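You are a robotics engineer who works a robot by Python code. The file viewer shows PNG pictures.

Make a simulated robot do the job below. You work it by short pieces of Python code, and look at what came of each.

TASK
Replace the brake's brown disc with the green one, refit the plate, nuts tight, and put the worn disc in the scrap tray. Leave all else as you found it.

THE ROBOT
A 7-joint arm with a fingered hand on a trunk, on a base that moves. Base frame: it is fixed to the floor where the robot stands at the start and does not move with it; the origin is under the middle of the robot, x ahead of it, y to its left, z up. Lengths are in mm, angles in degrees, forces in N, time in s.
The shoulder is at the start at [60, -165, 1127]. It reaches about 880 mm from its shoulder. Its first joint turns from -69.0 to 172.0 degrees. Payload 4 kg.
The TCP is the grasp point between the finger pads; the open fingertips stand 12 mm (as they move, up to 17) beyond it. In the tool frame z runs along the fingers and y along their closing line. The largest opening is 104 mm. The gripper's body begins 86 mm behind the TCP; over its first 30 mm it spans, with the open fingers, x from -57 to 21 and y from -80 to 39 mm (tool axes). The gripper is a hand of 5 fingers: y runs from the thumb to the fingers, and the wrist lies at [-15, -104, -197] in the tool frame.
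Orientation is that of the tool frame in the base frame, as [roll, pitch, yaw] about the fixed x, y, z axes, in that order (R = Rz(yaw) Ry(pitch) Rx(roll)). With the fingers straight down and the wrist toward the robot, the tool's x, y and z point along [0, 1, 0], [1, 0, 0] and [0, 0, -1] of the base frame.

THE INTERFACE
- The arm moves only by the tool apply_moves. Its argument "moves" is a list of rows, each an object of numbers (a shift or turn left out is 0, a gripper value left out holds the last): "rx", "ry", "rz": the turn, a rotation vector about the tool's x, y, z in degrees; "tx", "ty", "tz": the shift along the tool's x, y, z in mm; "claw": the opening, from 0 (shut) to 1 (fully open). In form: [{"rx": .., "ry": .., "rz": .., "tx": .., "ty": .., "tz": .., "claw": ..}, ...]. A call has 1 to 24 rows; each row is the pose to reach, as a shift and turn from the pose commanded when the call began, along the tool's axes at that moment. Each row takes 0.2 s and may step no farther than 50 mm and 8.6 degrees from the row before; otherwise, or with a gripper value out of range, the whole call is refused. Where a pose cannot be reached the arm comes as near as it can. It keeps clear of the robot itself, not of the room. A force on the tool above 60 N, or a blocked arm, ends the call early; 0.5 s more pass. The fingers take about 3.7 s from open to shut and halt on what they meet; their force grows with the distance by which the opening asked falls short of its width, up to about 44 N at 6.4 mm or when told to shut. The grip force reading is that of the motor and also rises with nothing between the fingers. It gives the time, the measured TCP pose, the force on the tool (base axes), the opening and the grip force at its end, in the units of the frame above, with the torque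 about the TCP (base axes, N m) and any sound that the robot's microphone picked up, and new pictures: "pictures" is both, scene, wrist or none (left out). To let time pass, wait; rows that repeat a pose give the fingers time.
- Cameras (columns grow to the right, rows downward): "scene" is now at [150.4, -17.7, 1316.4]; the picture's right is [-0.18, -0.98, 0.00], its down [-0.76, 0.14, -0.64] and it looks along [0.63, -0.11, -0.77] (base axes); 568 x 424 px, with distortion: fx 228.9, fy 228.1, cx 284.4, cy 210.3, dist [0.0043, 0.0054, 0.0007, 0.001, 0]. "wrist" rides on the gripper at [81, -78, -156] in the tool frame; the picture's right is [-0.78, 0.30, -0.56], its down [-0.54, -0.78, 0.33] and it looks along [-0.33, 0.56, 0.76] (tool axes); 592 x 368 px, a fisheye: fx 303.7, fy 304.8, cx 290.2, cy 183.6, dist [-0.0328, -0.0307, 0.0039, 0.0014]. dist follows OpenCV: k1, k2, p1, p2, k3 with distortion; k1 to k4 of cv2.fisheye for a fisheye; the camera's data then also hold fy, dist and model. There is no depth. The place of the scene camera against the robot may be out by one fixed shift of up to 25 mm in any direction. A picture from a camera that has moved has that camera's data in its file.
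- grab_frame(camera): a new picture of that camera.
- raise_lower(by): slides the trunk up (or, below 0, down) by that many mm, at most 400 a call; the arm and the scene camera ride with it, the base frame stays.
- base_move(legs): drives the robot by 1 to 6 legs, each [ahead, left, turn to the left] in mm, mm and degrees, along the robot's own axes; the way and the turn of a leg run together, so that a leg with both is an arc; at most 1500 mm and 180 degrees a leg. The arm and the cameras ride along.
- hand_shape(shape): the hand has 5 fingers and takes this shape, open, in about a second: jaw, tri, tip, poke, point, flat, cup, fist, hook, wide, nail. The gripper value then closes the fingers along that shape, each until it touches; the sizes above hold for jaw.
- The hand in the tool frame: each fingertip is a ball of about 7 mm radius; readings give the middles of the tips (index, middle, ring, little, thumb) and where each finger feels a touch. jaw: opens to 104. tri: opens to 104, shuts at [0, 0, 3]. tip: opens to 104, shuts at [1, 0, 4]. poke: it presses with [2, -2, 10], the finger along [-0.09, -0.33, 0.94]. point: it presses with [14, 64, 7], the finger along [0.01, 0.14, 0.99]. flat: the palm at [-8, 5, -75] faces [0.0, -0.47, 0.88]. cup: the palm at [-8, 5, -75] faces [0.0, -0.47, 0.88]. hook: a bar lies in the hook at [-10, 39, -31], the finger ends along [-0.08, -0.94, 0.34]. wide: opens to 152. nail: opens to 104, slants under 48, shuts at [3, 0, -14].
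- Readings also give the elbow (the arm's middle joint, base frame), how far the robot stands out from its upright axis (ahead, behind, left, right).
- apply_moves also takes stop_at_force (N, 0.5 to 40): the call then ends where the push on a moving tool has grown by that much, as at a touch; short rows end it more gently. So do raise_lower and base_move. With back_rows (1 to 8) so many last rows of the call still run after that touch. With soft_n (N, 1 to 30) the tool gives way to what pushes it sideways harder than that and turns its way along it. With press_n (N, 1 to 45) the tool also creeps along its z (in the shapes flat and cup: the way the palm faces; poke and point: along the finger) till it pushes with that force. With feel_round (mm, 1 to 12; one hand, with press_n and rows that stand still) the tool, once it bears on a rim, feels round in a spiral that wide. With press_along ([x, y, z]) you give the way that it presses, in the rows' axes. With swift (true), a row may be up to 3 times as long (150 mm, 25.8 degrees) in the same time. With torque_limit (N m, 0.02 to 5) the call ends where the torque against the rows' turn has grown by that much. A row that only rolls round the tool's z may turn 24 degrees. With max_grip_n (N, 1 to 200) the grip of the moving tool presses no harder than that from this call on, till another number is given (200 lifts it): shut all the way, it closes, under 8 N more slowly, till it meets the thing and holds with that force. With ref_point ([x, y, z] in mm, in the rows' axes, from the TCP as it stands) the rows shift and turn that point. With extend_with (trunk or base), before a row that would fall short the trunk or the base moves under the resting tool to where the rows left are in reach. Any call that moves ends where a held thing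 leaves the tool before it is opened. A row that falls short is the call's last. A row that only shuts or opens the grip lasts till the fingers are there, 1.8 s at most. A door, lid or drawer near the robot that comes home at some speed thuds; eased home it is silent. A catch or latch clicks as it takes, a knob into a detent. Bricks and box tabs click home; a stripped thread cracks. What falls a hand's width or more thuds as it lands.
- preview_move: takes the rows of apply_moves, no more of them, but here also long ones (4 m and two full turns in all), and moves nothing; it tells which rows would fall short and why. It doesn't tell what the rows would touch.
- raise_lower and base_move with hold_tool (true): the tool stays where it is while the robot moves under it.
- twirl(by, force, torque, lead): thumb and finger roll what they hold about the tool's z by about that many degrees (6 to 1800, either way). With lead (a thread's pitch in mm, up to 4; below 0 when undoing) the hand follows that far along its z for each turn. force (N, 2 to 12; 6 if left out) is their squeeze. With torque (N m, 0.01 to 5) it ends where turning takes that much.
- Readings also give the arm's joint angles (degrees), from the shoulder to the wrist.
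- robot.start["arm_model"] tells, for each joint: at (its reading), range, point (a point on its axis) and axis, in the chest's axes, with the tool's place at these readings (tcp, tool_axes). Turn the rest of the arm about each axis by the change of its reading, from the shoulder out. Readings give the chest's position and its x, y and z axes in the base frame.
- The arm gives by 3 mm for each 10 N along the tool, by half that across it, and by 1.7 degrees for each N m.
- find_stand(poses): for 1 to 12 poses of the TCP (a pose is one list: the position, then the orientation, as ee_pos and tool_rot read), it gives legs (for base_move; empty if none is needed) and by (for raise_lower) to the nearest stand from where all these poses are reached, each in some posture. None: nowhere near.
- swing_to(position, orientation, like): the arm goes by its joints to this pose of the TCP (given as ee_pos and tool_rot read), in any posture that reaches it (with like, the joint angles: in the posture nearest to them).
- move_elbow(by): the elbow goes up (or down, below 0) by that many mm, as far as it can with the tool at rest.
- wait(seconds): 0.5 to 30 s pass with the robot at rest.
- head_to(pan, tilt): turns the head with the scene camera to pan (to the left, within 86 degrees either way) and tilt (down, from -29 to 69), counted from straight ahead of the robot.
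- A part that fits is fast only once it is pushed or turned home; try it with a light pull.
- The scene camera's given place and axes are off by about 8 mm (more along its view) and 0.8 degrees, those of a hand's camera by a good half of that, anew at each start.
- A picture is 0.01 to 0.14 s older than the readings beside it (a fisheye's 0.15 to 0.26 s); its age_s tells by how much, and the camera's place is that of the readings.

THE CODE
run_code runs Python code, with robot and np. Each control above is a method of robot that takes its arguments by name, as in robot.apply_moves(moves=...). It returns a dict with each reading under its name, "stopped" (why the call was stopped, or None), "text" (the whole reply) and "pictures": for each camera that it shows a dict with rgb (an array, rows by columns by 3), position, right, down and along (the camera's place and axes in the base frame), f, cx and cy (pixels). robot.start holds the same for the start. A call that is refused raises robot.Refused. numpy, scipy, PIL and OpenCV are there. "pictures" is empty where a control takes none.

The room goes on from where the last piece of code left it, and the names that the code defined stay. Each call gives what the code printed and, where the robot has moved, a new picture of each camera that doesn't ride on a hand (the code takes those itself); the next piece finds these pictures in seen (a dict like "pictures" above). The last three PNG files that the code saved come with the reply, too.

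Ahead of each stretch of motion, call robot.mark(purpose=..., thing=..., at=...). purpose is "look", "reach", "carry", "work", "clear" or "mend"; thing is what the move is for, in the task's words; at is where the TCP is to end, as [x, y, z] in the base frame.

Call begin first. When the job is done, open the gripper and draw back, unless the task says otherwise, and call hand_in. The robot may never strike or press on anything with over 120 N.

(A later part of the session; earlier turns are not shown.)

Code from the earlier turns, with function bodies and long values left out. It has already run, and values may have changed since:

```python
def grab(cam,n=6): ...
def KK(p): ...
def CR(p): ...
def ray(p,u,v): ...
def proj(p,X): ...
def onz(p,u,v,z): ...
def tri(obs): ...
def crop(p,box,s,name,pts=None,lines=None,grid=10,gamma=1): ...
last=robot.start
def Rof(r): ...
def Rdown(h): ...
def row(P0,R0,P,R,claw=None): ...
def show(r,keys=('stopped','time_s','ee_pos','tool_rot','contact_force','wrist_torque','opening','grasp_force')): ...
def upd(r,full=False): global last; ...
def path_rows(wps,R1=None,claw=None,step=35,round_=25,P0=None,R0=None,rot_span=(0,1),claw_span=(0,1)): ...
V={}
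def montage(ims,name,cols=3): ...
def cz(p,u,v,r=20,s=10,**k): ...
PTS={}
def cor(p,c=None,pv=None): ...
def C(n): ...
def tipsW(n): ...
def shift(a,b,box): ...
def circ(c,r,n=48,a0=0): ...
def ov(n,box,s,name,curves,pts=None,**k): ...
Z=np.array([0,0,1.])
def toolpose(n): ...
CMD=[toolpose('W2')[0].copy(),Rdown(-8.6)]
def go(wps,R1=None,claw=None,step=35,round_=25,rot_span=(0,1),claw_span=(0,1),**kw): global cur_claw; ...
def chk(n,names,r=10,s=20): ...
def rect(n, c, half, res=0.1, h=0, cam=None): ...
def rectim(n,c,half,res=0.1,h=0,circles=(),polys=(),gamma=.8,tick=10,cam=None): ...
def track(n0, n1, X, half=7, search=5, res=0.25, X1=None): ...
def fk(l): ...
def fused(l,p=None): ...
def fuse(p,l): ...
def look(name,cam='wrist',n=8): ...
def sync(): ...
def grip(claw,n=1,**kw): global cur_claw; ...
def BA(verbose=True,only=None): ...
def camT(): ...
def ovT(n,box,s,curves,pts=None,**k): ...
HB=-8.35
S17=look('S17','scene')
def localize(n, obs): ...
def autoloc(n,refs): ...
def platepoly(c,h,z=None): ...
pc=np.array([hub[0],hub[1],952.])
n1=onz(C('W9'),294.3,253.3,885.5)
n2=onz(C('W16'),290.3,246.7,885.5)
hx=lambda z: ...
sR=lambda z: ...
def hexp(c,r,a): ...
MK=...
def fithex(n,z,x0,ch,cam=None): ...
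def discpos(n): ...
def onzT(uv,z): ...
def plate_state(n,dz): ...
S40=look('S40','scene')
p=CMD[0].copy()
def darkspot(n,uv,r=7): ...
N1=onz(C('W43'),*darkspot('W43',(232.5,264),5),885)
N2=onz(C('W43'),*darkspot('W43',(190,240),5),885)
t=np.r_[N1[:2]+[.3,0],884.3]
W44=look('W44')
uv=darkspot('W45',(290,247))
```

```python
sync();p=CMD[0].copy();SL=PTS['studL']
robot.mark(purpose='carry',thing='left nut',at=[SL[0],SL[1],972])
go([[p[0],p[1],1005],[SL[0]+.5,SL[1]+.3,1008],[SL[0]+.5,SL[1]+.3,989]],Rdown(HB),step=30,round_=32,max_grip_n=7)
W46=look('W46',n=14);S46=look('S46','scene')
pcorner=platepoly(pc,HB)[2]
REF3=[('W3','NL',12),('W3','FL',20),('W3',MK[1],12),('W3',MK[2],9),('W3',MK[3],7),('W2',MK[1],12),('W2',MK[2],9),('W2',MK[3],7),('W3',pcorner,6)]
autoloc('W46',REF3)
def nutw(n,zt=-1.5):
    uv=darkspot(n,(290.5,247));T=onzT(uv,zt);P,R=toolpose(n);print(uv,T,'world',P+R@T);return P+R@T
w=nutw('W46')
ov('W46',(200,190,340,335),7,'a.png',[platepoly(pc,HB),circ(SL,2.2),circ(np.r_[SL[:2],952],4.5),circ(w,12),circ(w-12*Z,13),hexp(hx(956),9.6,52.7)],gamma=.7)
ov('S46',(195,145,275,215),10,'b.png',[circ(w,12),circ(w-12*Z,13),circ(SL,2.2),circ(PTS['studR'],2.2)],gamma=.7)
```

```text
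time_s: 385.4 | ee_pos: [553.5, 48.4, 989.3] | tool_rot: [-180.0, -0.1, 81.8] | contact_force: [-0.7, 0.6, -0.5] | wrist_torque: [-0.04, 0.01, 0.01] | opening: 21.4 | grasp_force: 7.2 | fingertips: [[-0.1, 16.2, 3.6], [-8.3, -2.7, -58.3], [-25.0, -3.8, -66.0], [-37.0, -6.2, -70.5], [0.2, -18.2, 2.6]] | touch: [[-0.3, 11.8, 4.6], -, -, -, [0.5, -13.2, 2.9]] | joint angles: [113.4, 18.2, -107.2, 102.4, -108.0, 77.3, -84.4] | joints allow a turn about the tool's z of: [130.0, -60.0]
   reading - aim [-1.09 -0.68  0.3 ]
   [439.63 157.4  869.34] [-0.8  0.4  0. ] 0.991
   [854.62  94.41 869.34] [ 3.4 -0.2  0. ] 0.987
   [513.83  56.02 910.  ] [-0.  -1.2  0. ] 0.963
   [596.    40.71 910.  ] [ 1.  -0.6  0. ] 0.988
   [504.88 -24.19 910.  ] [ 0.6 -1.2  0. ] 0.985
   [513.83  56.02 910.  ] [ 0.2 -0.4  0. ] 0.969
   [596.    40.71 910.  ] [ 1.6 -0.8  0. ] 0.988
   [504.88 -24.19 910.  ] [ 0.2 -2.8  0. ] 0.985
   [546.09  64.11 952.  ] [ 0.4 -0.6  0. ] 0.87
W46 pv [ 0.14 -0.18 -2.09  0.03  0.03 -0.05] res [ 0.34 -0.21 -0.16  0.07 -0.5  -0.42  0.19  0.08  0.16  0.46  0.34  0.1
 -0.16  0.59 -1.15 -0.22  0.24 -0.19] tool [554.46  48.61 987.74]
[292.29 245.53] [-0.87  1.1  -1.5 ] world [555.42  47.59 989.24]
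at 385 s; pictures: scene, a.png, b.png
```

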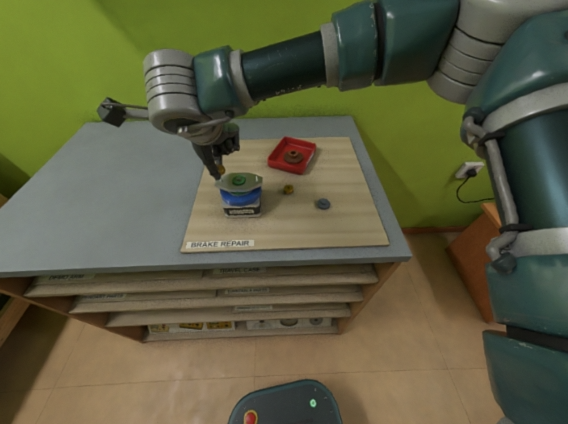

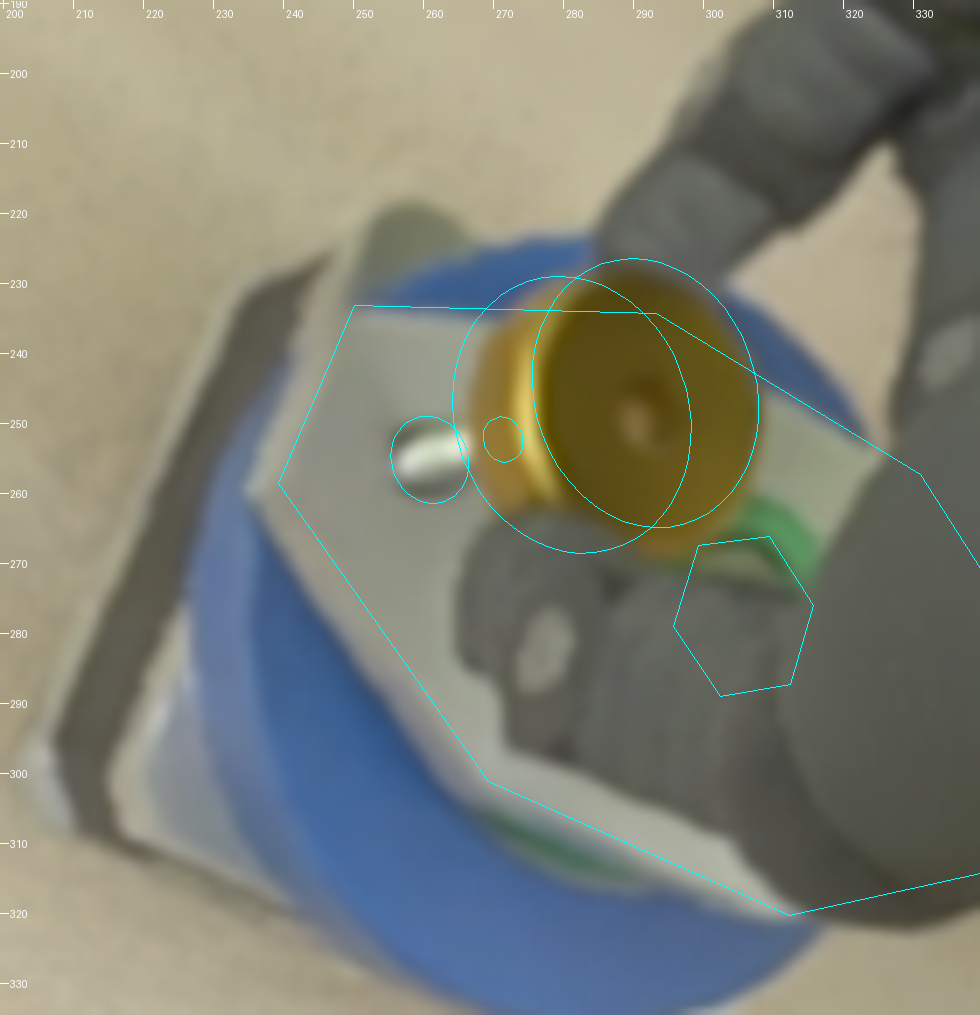

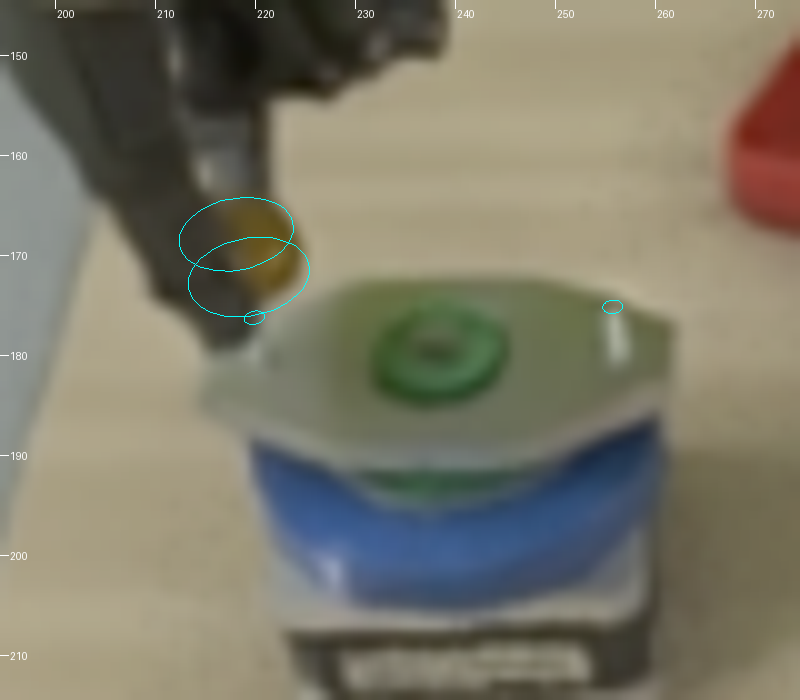

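```python
CMD[0]=toolpose('W46')[0].copy()
robot.mark(purpose='carry',thing='left nut',at=[SL[0],SL[1],972])
go([CMD[0]+[-.3,.9,-2],CMD[0]+[-.3,.9,-19.5]],step=2.5,round_=1,stop_at_force=3,max_grip_n=7)
W47=look('W47',n=10);S47=look('S47','scene')
autoloc('W47',REF3[:5]+REF3[-1:])
w=nutw('W47')
montage([ovT(n,(210,200,340,330),5,[circ((0,-.7,-1.5),12)],pts=[(0,-.7,-1.5)],gamma=.7) for n in ('W3','W47')],'a.png',2)
```

```text
time_s: 388.1 | ee_pos: [553.2, 49.3, 973.0] | tool_rot: [-180.0, -0.1, 81.8] | contact_force: [0.0, -0.1, 1.0] | wrist_torque: [-0.01, 0.01, -0.02] | opening: 21.7 | grasp_force: 7.3 | fingertips: [[-0.2, 18.3, 4.1], [-8.3, -2.7, -58.3], [-25.0, -3.8, -66.0], [-37.0, -6.2, -70.5], [0.2, -18.2, 2.6]] | touch: [[0.0, 13.0, 4.0], -, -, -, [0.2, -12.1, 3.9]] | joint angles: [111.8, 17.7, -108.2, 102.7, -109.8, 76.6, -83.0] | joints allow a turn about the tool's z of: [290.0, -60.0] | stopped in row 10: the force on the tool changed by as much as was asked; the commanded pose now lies on the row's line, as far along as the tool got
   [439.63 157.4  869.34] [-1.4  0.6  0. ] 0.992
   [854.62  94.41 869.34] [3.  0.4 0. ] 0.985
   [513.83  56.02 910.  ] [-0.6 -0.6  0. ] 0.985
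   [596.    40.71 910.  ] [ 0.6 -0.4  0. ] 0.996
   [504.88 -24.19 910.  ] [-0.6 -0.8  0. ] 0.989
   [546.09  64.11 952.  ] [-0.8 -0.   0. ] 0.985
W47 pv [ 0.99 -0.32 -1.45 -0.    0.05 -0.04] res [ 0.3  -0.21 -0.13  0.5  -0.43 -0.11 -0.23  0.61 -0.01  0.03  0.58 -0.49] tool [554.59  49.99 971.24]
[293.3  246.37] [-1.73  0.95 -1.5 ] world [555.29  48.14 972.73]
at 388 s; pictures: scene, a.png
```

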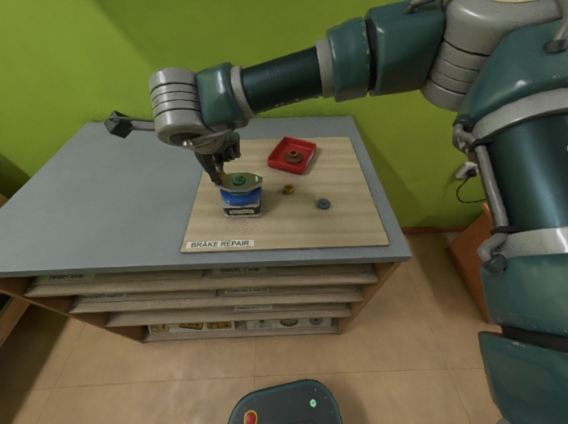

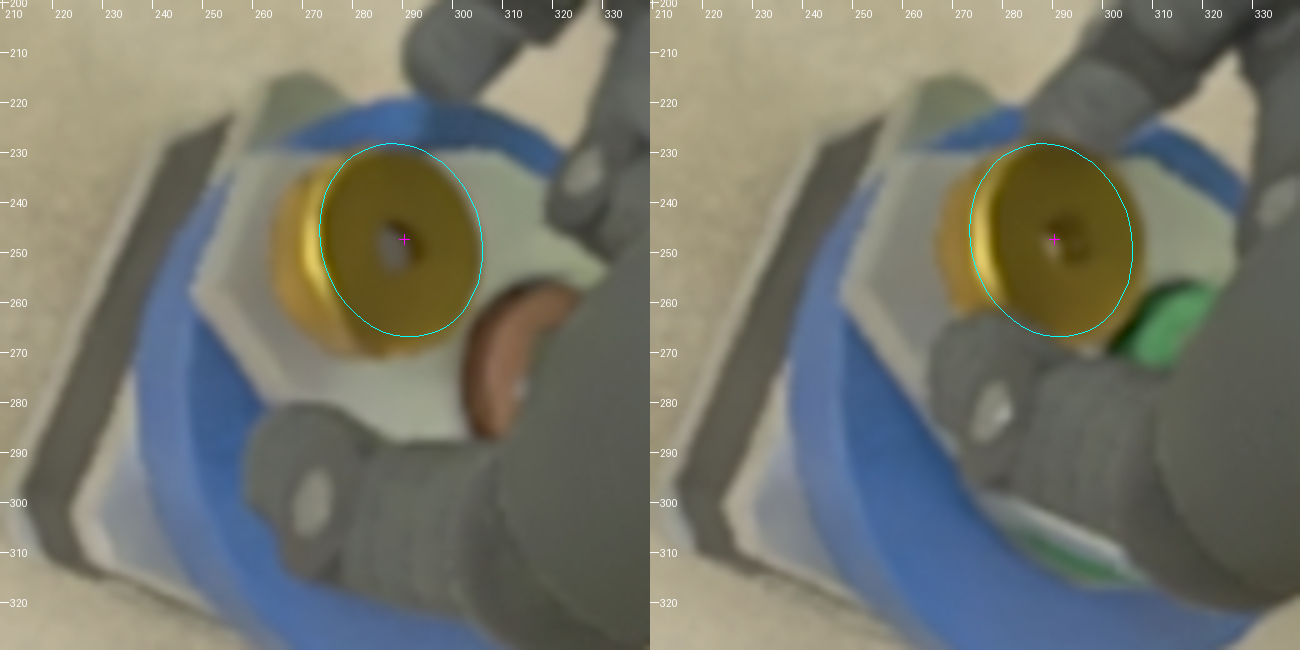

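```python
robot.mark(purpose='work',thing='left nut',at=[SL[0],SL[1],967])
upd(robot.twirl(by=1800,force=9,lead=1.0,torque=0.15),True)
W48=look('W48',n=10);S48=look('S48','scene')
montage([ovT(n,(210,200,340,330),5,[circ((0,-.7,-1.5),12)],pts=[(0,-.7,-1.5)],gamma=.7) for n in ('W3','W48')],'a.png',2)
print(fused(last)[0])
```

```text
time_s: 481.0
ee_pos: [563.7, 34.7, 969.2]
tool_rot: [-179.5, -0.1, 62.9]
contact_force: [0.0, 0.2, -0.9]
mean force: [0.52, -3.83, -0.38]
wrist_torque: [0.03, 0.02, 0.02]
opening: 9.4
grasp_force: 43.4
shape: tip
fingertips: [[7.8, -25.0, -11.9], [-8.4, 0.1, -53.1], [-25.4, -5.9, -63.4], [-36.2, -7.3, -69.2], [-1.6, 14.4, -11.7]]
joint angles: [115.4, 12.6, -113.8, 97.3, -102.5, 81.7, -68.5]
elbow: [367.4, -223.4, 1267.1]
trunk travel left (down, up): [-625.0, 285.0]
robot x, y, heading: [1.4, -0.6, -0.0]
stands out: [609.0, 240.0, 240.0, 290.0]
chest position: [3.8, -1.9, 1130.7]
chest axes: [[1.0, 0.0003, -0.0031], [-0.0003, 1.0, 0.0014], [0.0031, -0.0014, 1.0]]
head pan, tilt: [-10.1, 50.3]
fingers rolled: 1307.0
strokes: 31
stopped: the grip shut on nothing
[564.18  34.76 969.83]
at 481 s; pictures: scene, a.png
```

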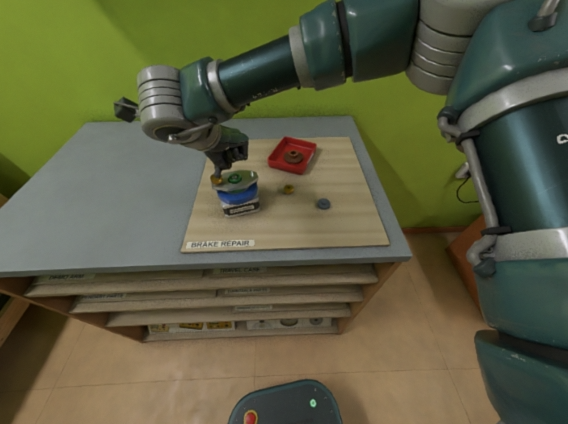

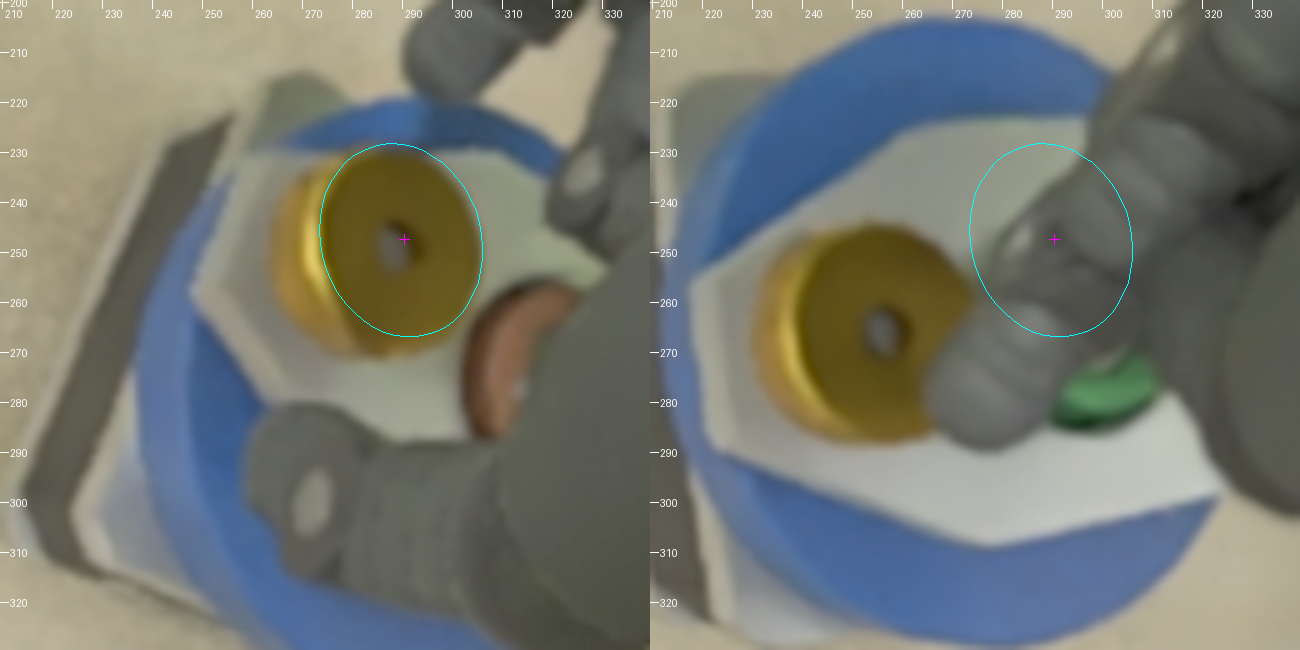

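```python
montage([crop(V[n],(190,135,335,230),7,None,gamma=.7) for n in ('S47','S48')],'a.png',1)
ov('W48',(0,0,592,368),2.3,'b.png',[platepoly(pc,HB),circ(PTS['nutL'],12)],pts=[PTS['NL'],PTS['FL']],grid=50,gamma=.8)
rectim('W48',pc,80,.16,0,polys=[platepoly(pc,HB)]).save('c.png')
```

```text
at 481 s; pictures: a.png, b.png, c.png
```

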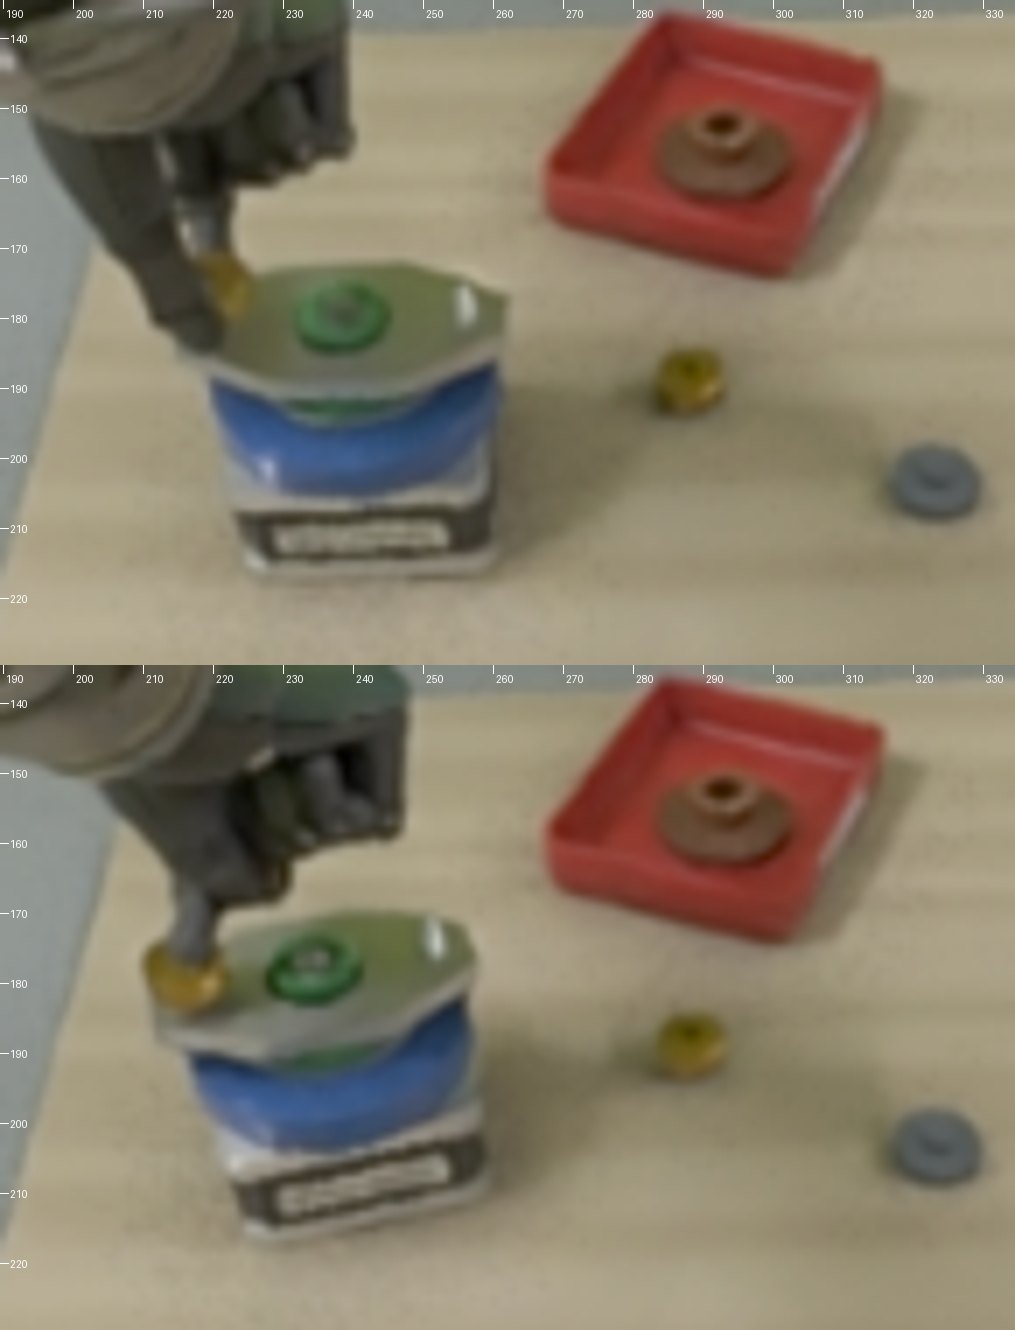

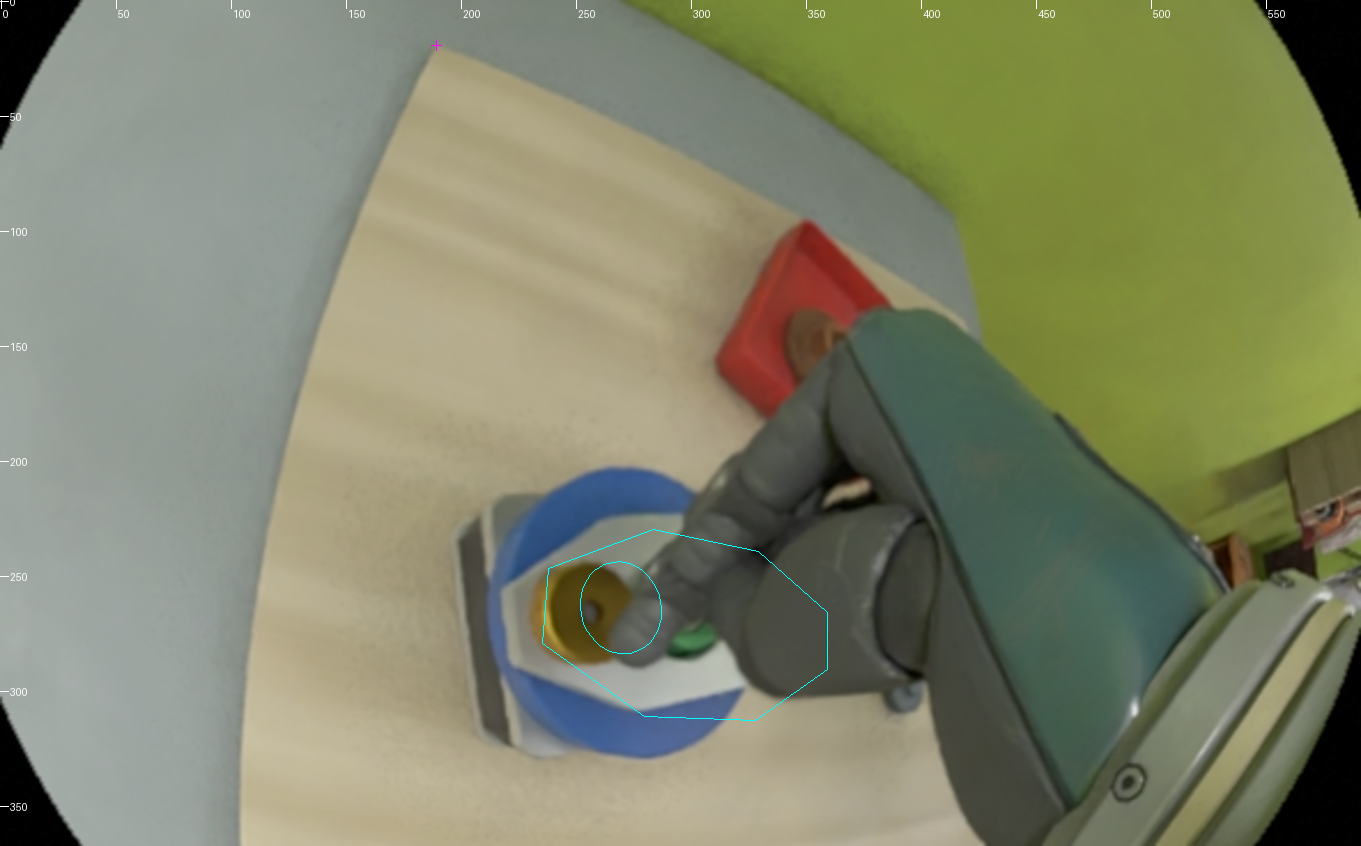

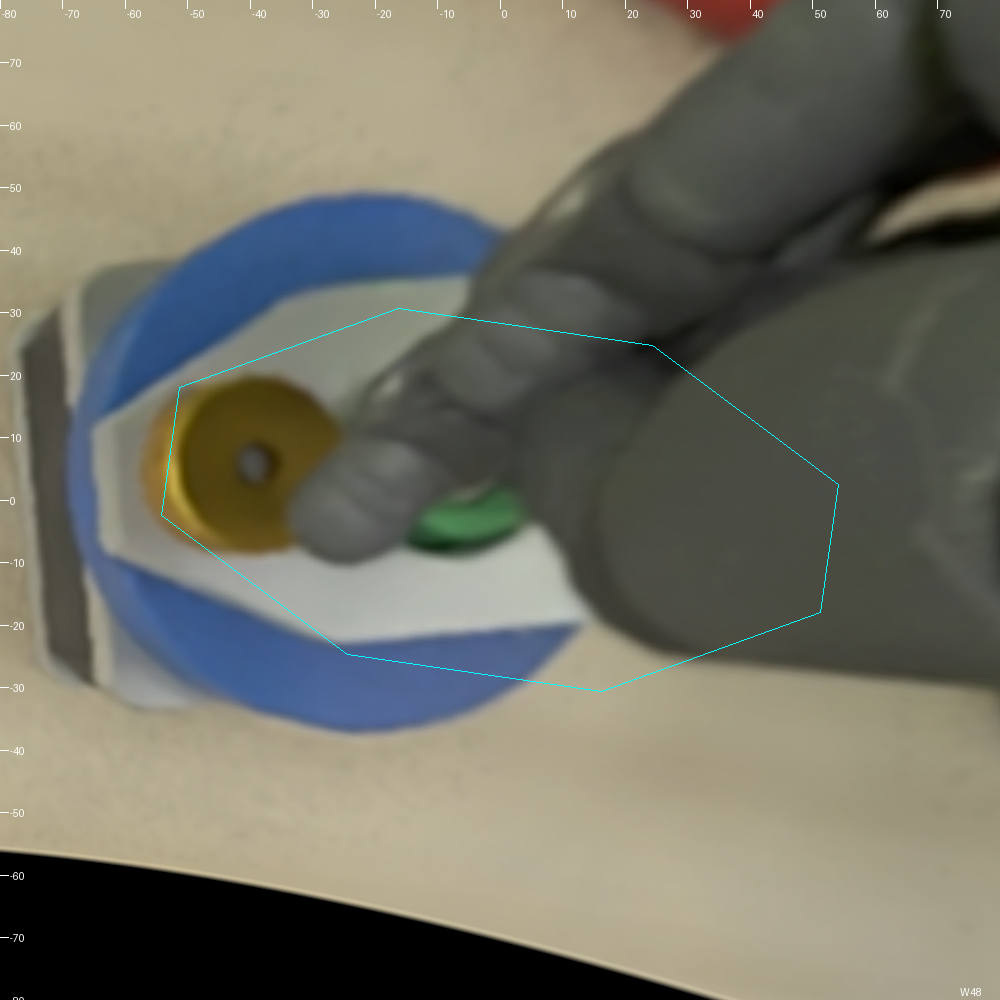

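```python
NLw=onz(C('W48'),256.6,265.7,968.4);print(NLw)
sync();p=CMD[0].copy()
H2=4.0
robot.mark(purpose='mend',thing='left nut',at=[NLw[0],NLw[1],990])
upd(robot.apply_moves(moves=[dict(tz=-8),dict(tz=-18),dict(tz=-22,claw=.05)],max_grip_n=7));cur_claw=.05
CMD[0]=p+[0,0,22]
go([NLw[0]+.3,NLw[1],990],Rdown(H2),claw=.40,step=4,max_grip_n=7)
W50=look('W50',n=12);S50=look('S50','scene')
autoloc('W50',[('W3','NL',12),('W3','FL',20)])
ov('W50',(170,170,350,345),6,'a.png',[circ(NLw,12)],gamma=.7)
rectim('W50',pc,80,.16,0,polys=[platepoly(pc+[6.3,10.8,0],3.8)]).save('c.png')
```

```text
[552.97  57.55 968.4 ]
time_s: 482.3 | ee_pos: [562.1, 35.3, 990.4] | tool_rot: [-179.6, -0.1, 62.9] | contact_force: [-0.7, 0.7, 0.9] | wrist_torque: [0.0, 0.0, -0.02] | opening: 4.6 | grasp_force: 0.1 | fingertips: [[2.3, 9.7, 3.9], [-9.7, -3.9, -47.7], [-25.3, -7.1, -55.6], [-36.4, -8.2, -61.3], [-1.3, -9.6, 3.2]] | joint angles: [117.1, 12.9, -112.3, 96.8, -100.6, 83.1, -70.3] | joints allow a turn about the tool's z of: [110.0, -80.0]
time_s: 484.3 | ee_pos: [551.5, 57.5, 989.3] | tool_rot: [-180.0, -0.1, 94.0] | contact_force: [-0.2, -0.5, 0.7] | wrist_torque: [0.01, -0.02, 0.02] | opening: 40.2 | grasp_force: 0.1 | fingertips: [[-0.1, 28.2, 4.5], [-9.1, -3.4, -46.5], [-25.3, -7.1, -55.6], [-36.4, -8.2, -61.3], [0.5, -29.7, 3.1]] | joint angles: [115.8, 19.5, -110.1, 103.7, -106.8, 67.6, -94.2] | joints allow a turn about the tool's z of: [140.0, -50.0]
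   reading - aim [-1.77 -0.05 -0.7 ]
   [439.63 157.4  869.34] [-2.8 -0.4  0. ] 0.991
   [854.62  94.41 869.34] [0.6 3.  0. ] 0.982
W50 pv [ 1.63 -0.02 -0.54  0.   -0.04 -0.31] res [ 0.11 -0.86  0.08  1.  ] tool [553.47  57.39 989.5 ]
at 484 s; pictures: scene, a.png, c.png
```

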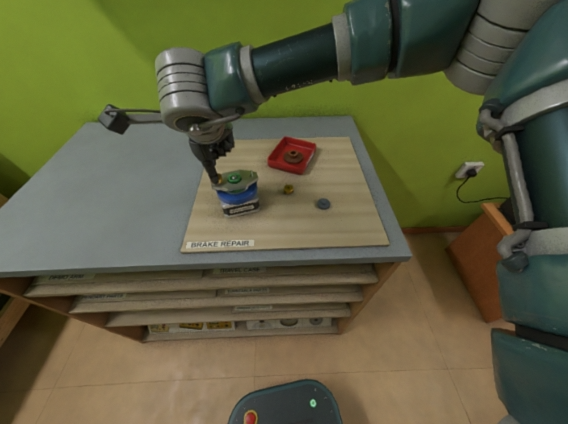

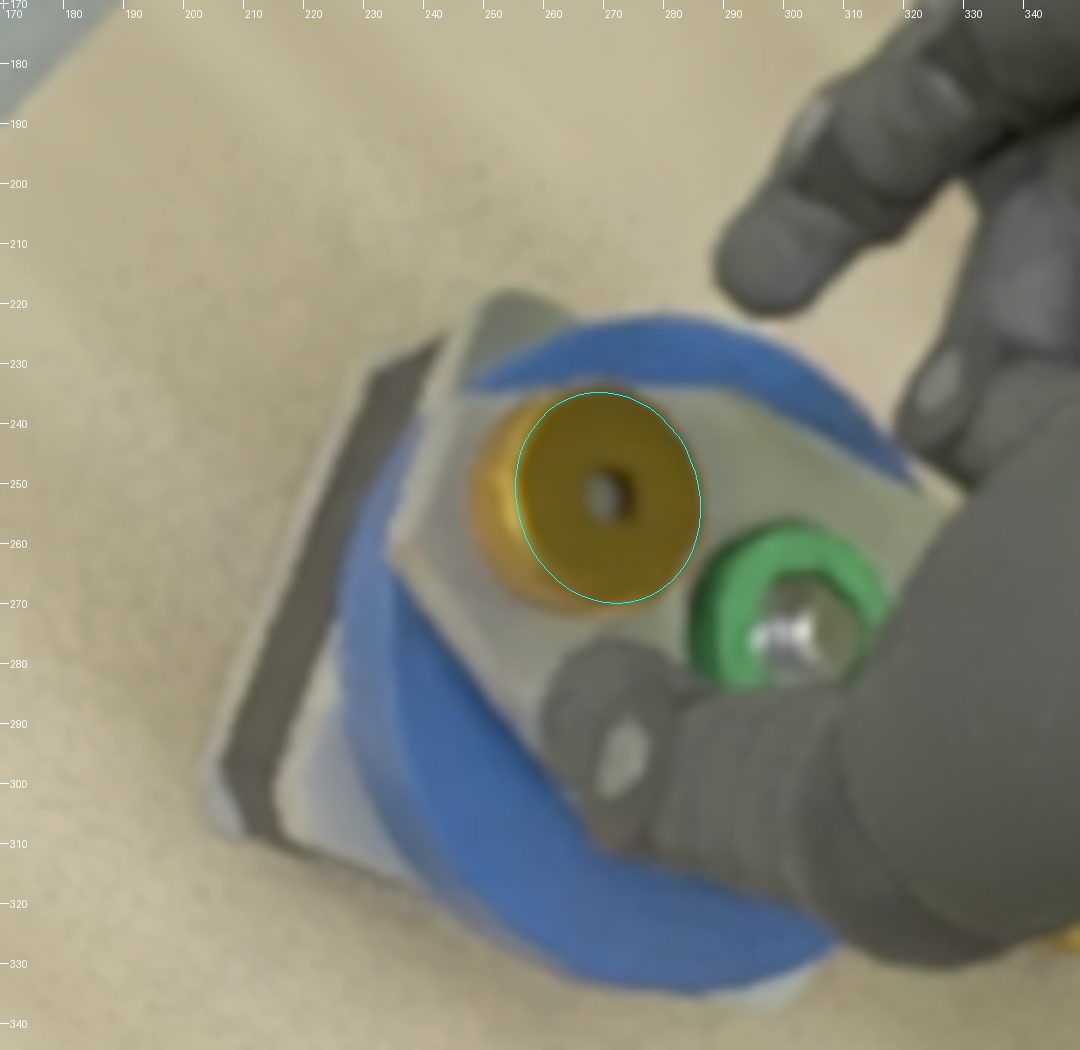

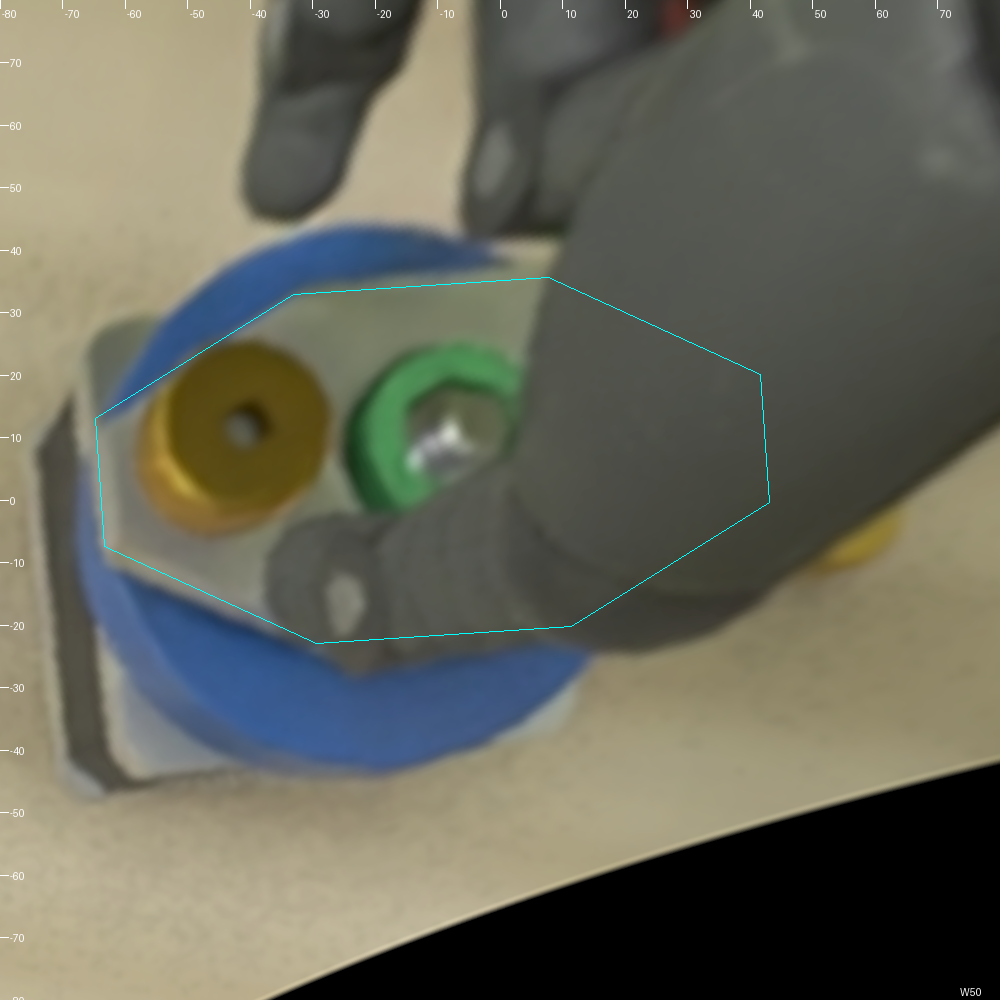

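```python
NLw=onz(C('W50'),271.3,252,968.4);print(NLw)
CMD[0]=toolpose('W50')[0].copy()
t=np.r_[NLw[:2]+[-.2,.2],967.3]
robot.mark(purpose='reach',thing='left nut',at=t.tolist())
go(t,Rdown(22),step=7,rot_span=(0,.8),stop_at_force=4)
W51=look('W51',n=10)
montage([ovT(n,(210,200,340,330),5,[circ((0,-.7,-1.5),12)],pts=[(0,-.7,-1.5)],gamma=.7) for n in ('W3','W51')],'a.png',2)
print(fused(last)[0])
```

```text
[553.21  57.65 968.4 ]
time_s: 485.7 | ee_pos: [552.1, 57.9, 968.2] | tool_rot: [-179.9, 0.2, 111.9] | contact_force: [0.1, -0.1, -1.2] | wrist_torque: [-0.01, -0.02, 0.01] | opening: 40.2 | grasp_force: 0.0 | fingertips: [[-0.1, 28.2, 4.5], [-9.1, -3.4, -46.5], [-25.3, -7.1, -55.6], [-36.4, -8.2, -61.3], [0.5, -29.7, 3.1]] | joint angles: [112.9, 23.9, -111.2, 104.7, -107.8, 55.4, -111.7] | joints allow a turn about the tool's z of: [320.0, -30.0]
   reading - aim [-0.91  0.05  0.9 ]
[552.86  58.54 968.71]
at 486 s; pictures: scene, a.png
```

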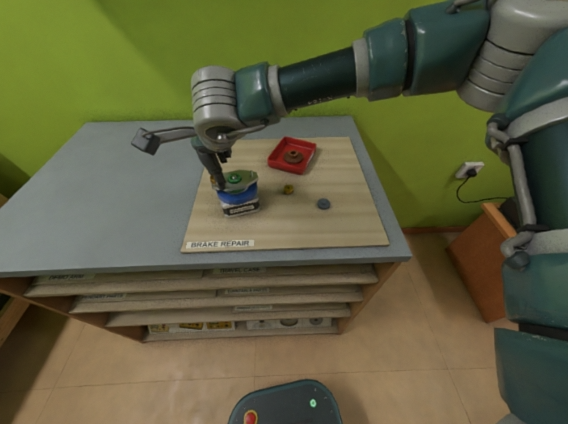

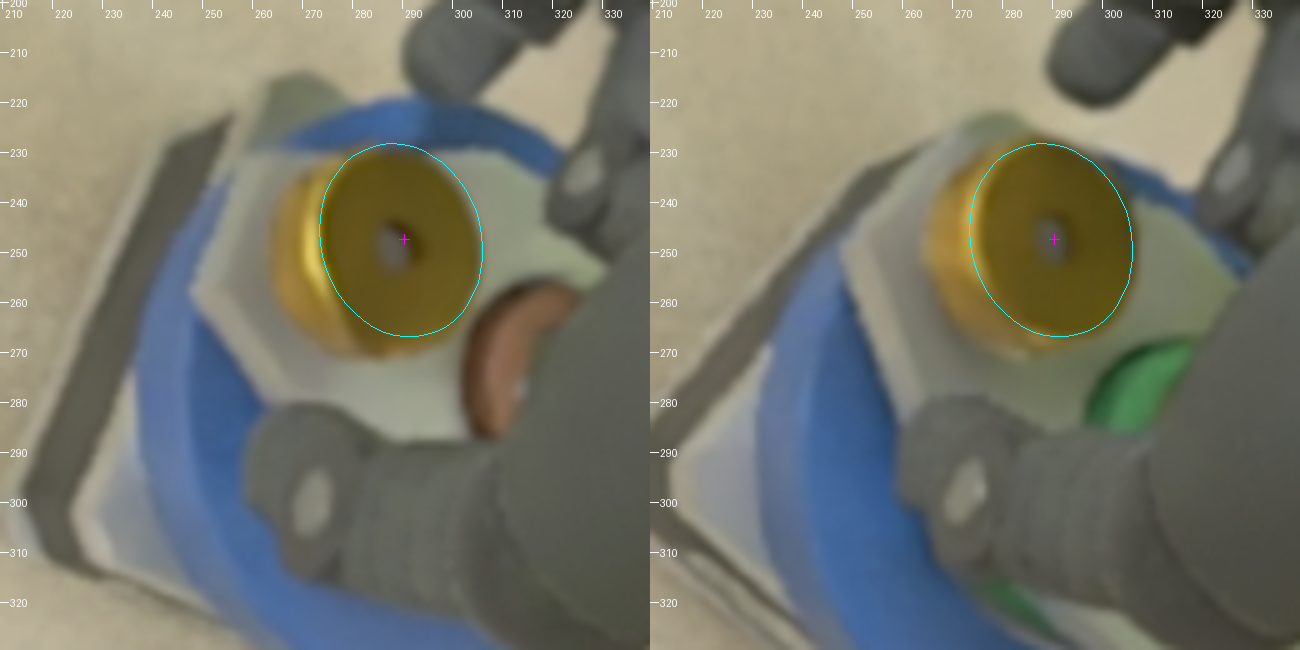

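```python
robot.mark(purpose='work',thing='left nut',at=t.tolist())
upd(robot.apply_moves(moves=[dict(tz=.8,claw=.34),dict(tz=.8,claw=0),dict(tz=.8,claw=0)],max_grip_n=12));cur_claw=0
upd(robot.apply_moves(moves=[dict(rz=2.5*k) for k in range(1,13)],max_grip_n=12,torque_limit=0.18),True)
W53=look('W53',n=10);S53=look('S53','scene')
montage([ovT(n,(210,200,340,330),5,[circ((0,-.7,-1.5),12)],pts=[(0,-.7,-1.5)],gamma=.7) for n in ('W51','W53')],'a.png',2)
montage([crop(V[n],(195,150,275,225),7,None,gamma=.7) for n in ('S50','S53')],'b.png',2)
```

```text
time_s: 487.9 | ee_pos: [551.1, 57.4, 967.1] | tool_rot: [-179.8, 0.1, 111.8] | contact_force: [0.0, 0.3, -0.3] | mean force: [-0.4, 0.5, -0.14] | wrist_torque: [-0.02, -0.02, -0.04] | opening: 22.7 | grasp_force: 12.0 | fingertips: [[0.5, 17.3, 3.6], [-9.6, -3.0, -53.4], [-25.4, -6.8, -62.0], [-36.1, -8.2, -67.0], [0.3, -18.7, 2.9]] | touch: [[0.0, 14.3, 4.3], -, -, -, [-0.6, -13.7, 2.4]] | joint angles: [112.7, 23.8, -111.3, 104.8, -108.0, 55.5, -111.4] | joints allow a turn about the tool's z of: [320.0, -30.0]
time_s: 492.0
ee_pos: [552.9, 58.1, 967.1]
tool_rot: [179.9, -0.2, 82.3]
contact_force: [-0.1, -0.2, -0.1]
wrist_torque: [0.03, -0.02, 0.19]
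opening: 21.1
grasp_force: 12.1
shape: tip
fingertips: [[0.0, 16.7, 3.5], [-8.1, -2.5, -59.0], [-24.7, -3.6, -65.5], [-36.8, -6.1, -71.9], [-0.9, -18.1, 2.8]]
touch: [[0.6, 13.0, 3.6], -, -, -, [0.1, -13.6, 3.5]]
joint angles: [114.0, 15.8, -111.5, 102.5, -108.5, 73.5, -81.2]
elbow: [365.8, -240.2, 1258.3]
joints allow a turn about the tool's z of: [290.0, -60.0]
trunk travel left (down, up): [-625.0, 285.0]
robot x, y, heading: [1.4, -0.7, -0.0]
stands out: [597.0, 240.0, 240.0, 307.0]
chest position: [3.6, -1.9, 1130.7]
chest axes: [[1.0, 0.0, -0.0029], [0.0, 1.0, 0.0012], [0.0029, -0.0012, 1.0]]
head pan, tilt: [-10.1, 50.3]
at 492 s; pictures: scene, a.png, b.png
```

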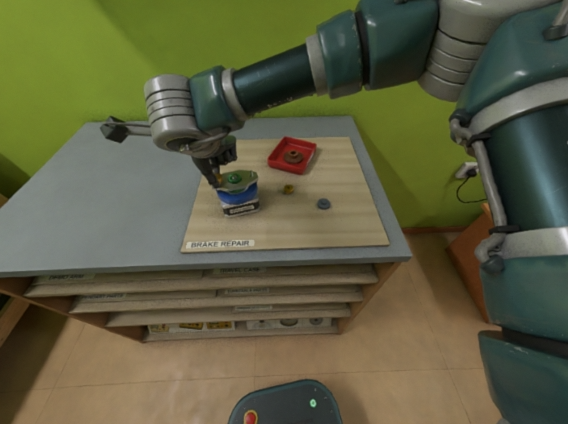

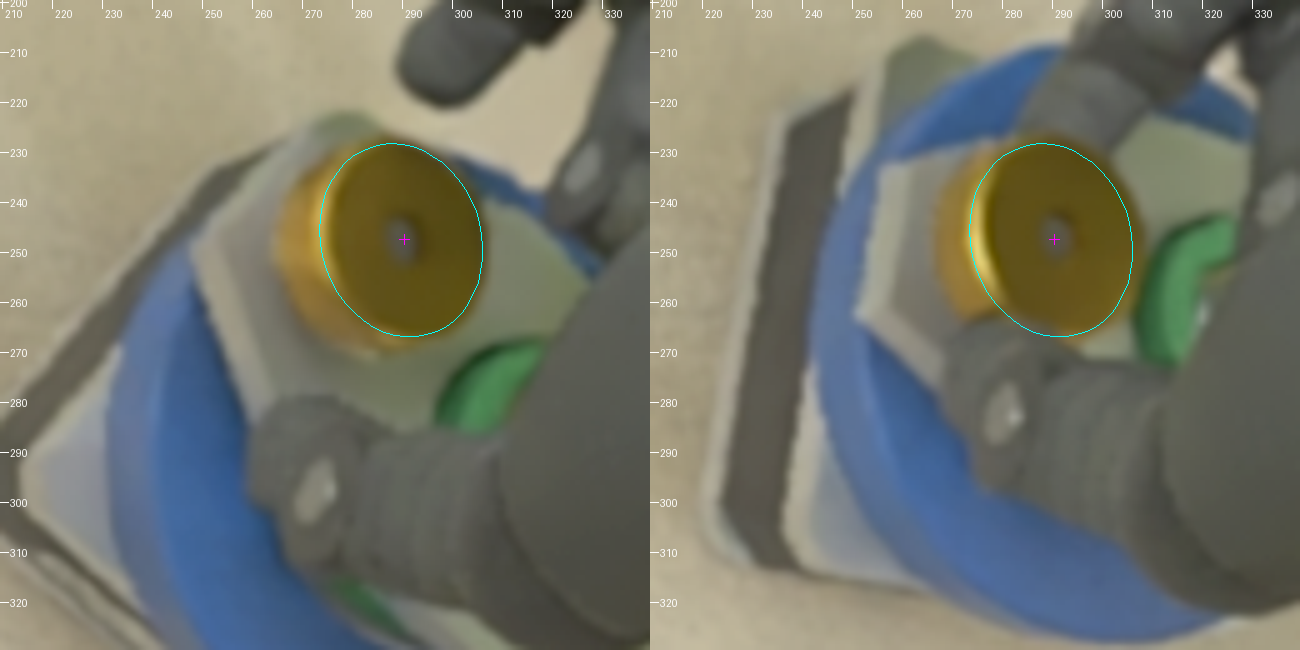

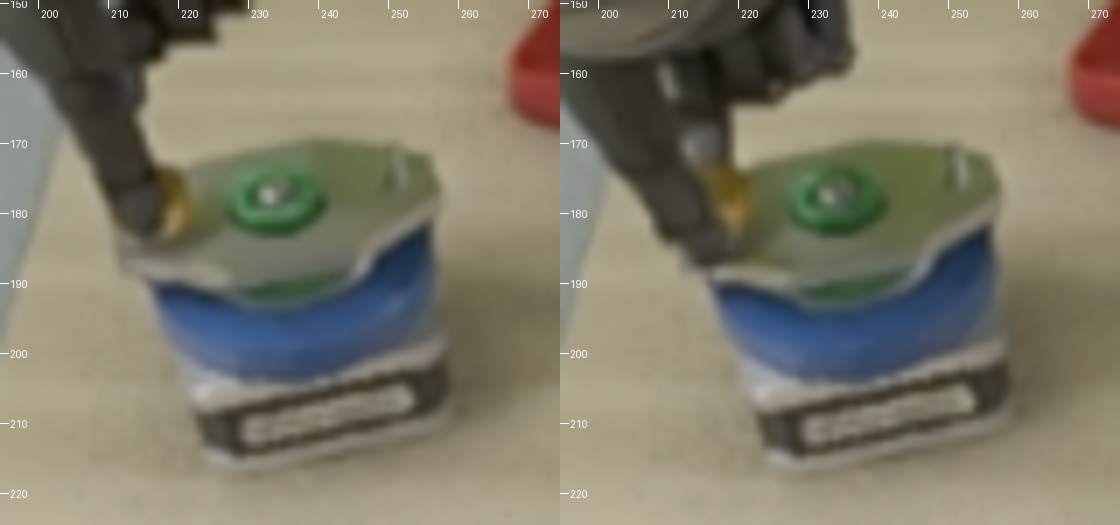

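```python
robot.mark(purpose='work',thing='left nut',at=t.tolist())
upd(robot.apply_moves(moves=[dict(rz=2.0*k) for k in range(1,13)],max_grip_n=12,torque_limit=0.12))
W54=look('W54',n=10);S54=look('S54','scene')
montage([ovT(n,(210,200,340,330),5,[circ((0,-.7,-1.5),12)],pts=[(0,-.7,-1.5)],gamma=.7) for n in ('W53','W54')],'a.png',2)
montage([crop(V[n],(195,150,275,225),7,None,gamma=.7) for n in ('S53','S54')],'b.png',2)
```

```text
time_s: 494.8 | ee_pos: [552.9, 58.0, 967.6] | tool_rot: [-180.0, 0.0, 58.0] | contact_force: [0.6, 0.0, 0.2] | wrist_torque: [0.04, -0.02, 0.14] | opening: 20.7 | grasp_force: 12.1 | fingertips: [[0.0, 16.7, 3.5], [-8.1, -2.5, -59.0], [-24.7, -3.6, -65.5], [-36.8, -6.1, -71.9], [2.5, -18.0, 3.4]] | touch: [[-0.2, 12.9, 4.1], -, -, -, [1.9, -12.4, 3.0]] | joint angles: [113.6, 8.2, -111.4, 95.0, -101.5, 87.2, -63.0] | joints allow a turn about the tool's z of: [270.0, -90.0]
at 495 s; pictures: scene, a.png, b.png
```

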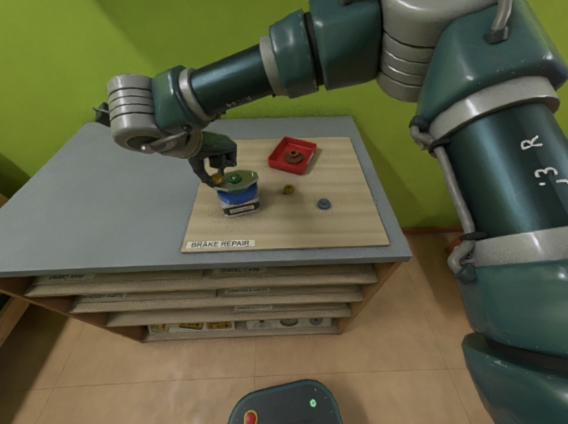

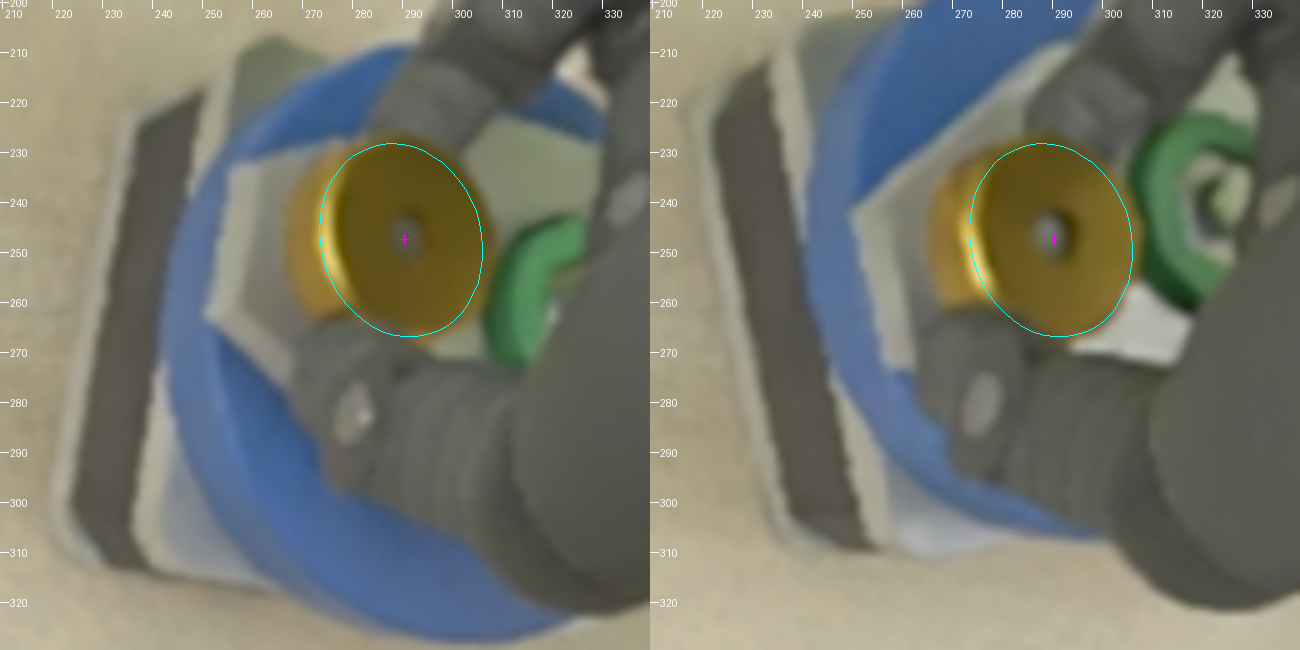

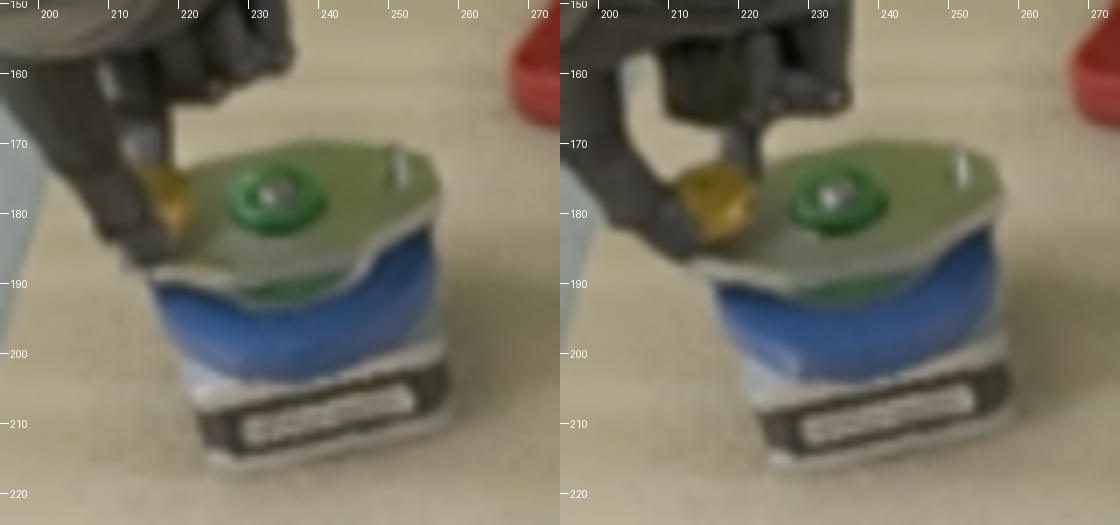

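```python
robot.mark(purpose='work',thing='left nut',at=t.tolist())
upd(robot.apply_moves(moves=[dict(rz=a) for a in (.5,1.5,3,5,7,9,11,13)],max_grip_n=18,torque_limit=0.18))
W55=look('W55',n=10);S55=look('S55','scene')
montage([ovT(n,(210,200,340,330),5,[circ((0,-.7,-1.5),12)],pts=[(0,-.7,-1.5)],gamma=.7) for n in ('W54','W55')],'a.png',2)
montage([crop(V[n],(195,150,275,225),7,None,gamma=.7) for n in ('S54','S55')],'b.png',2)
print(shift(S54,S55,(235,165,265,220)),shift(S54,S55,(280,178,335,213)))
```

```text
time_s: 496.7 | ee_pos: [553.0, 58.4, 967.4] | tool_rot: [-179.9, -0.2, 45.6] | contact_force: [-1.2, 1.2, -0.9] | wrist_torque: [-0.03, -0.02, 0.17] | opening: 20.9 | grasp_force: 18.3 | fingertips: [[3.0, 17.2, 4.6], [-8.1, -2.5, -59.0], [-24.7, -3.6, -65.5], [-36.8, -6.1, -71.9], [-1.1, -17.7, 3.4]] | touch: [[1.8, 13.1, 4.0], -, -, -, [0.5, -13.0, 2.8]] | joint angles: [112.8, 4.9, -111.2, 89.9, -97.2, 93.1, -54.3] | joints allow a turn about the tool's z of: [250.0, -100.0]
[ 0.19 -0.07] [0.05 0.02]
at 497 s; pictures: scene, a.png, b.png
```

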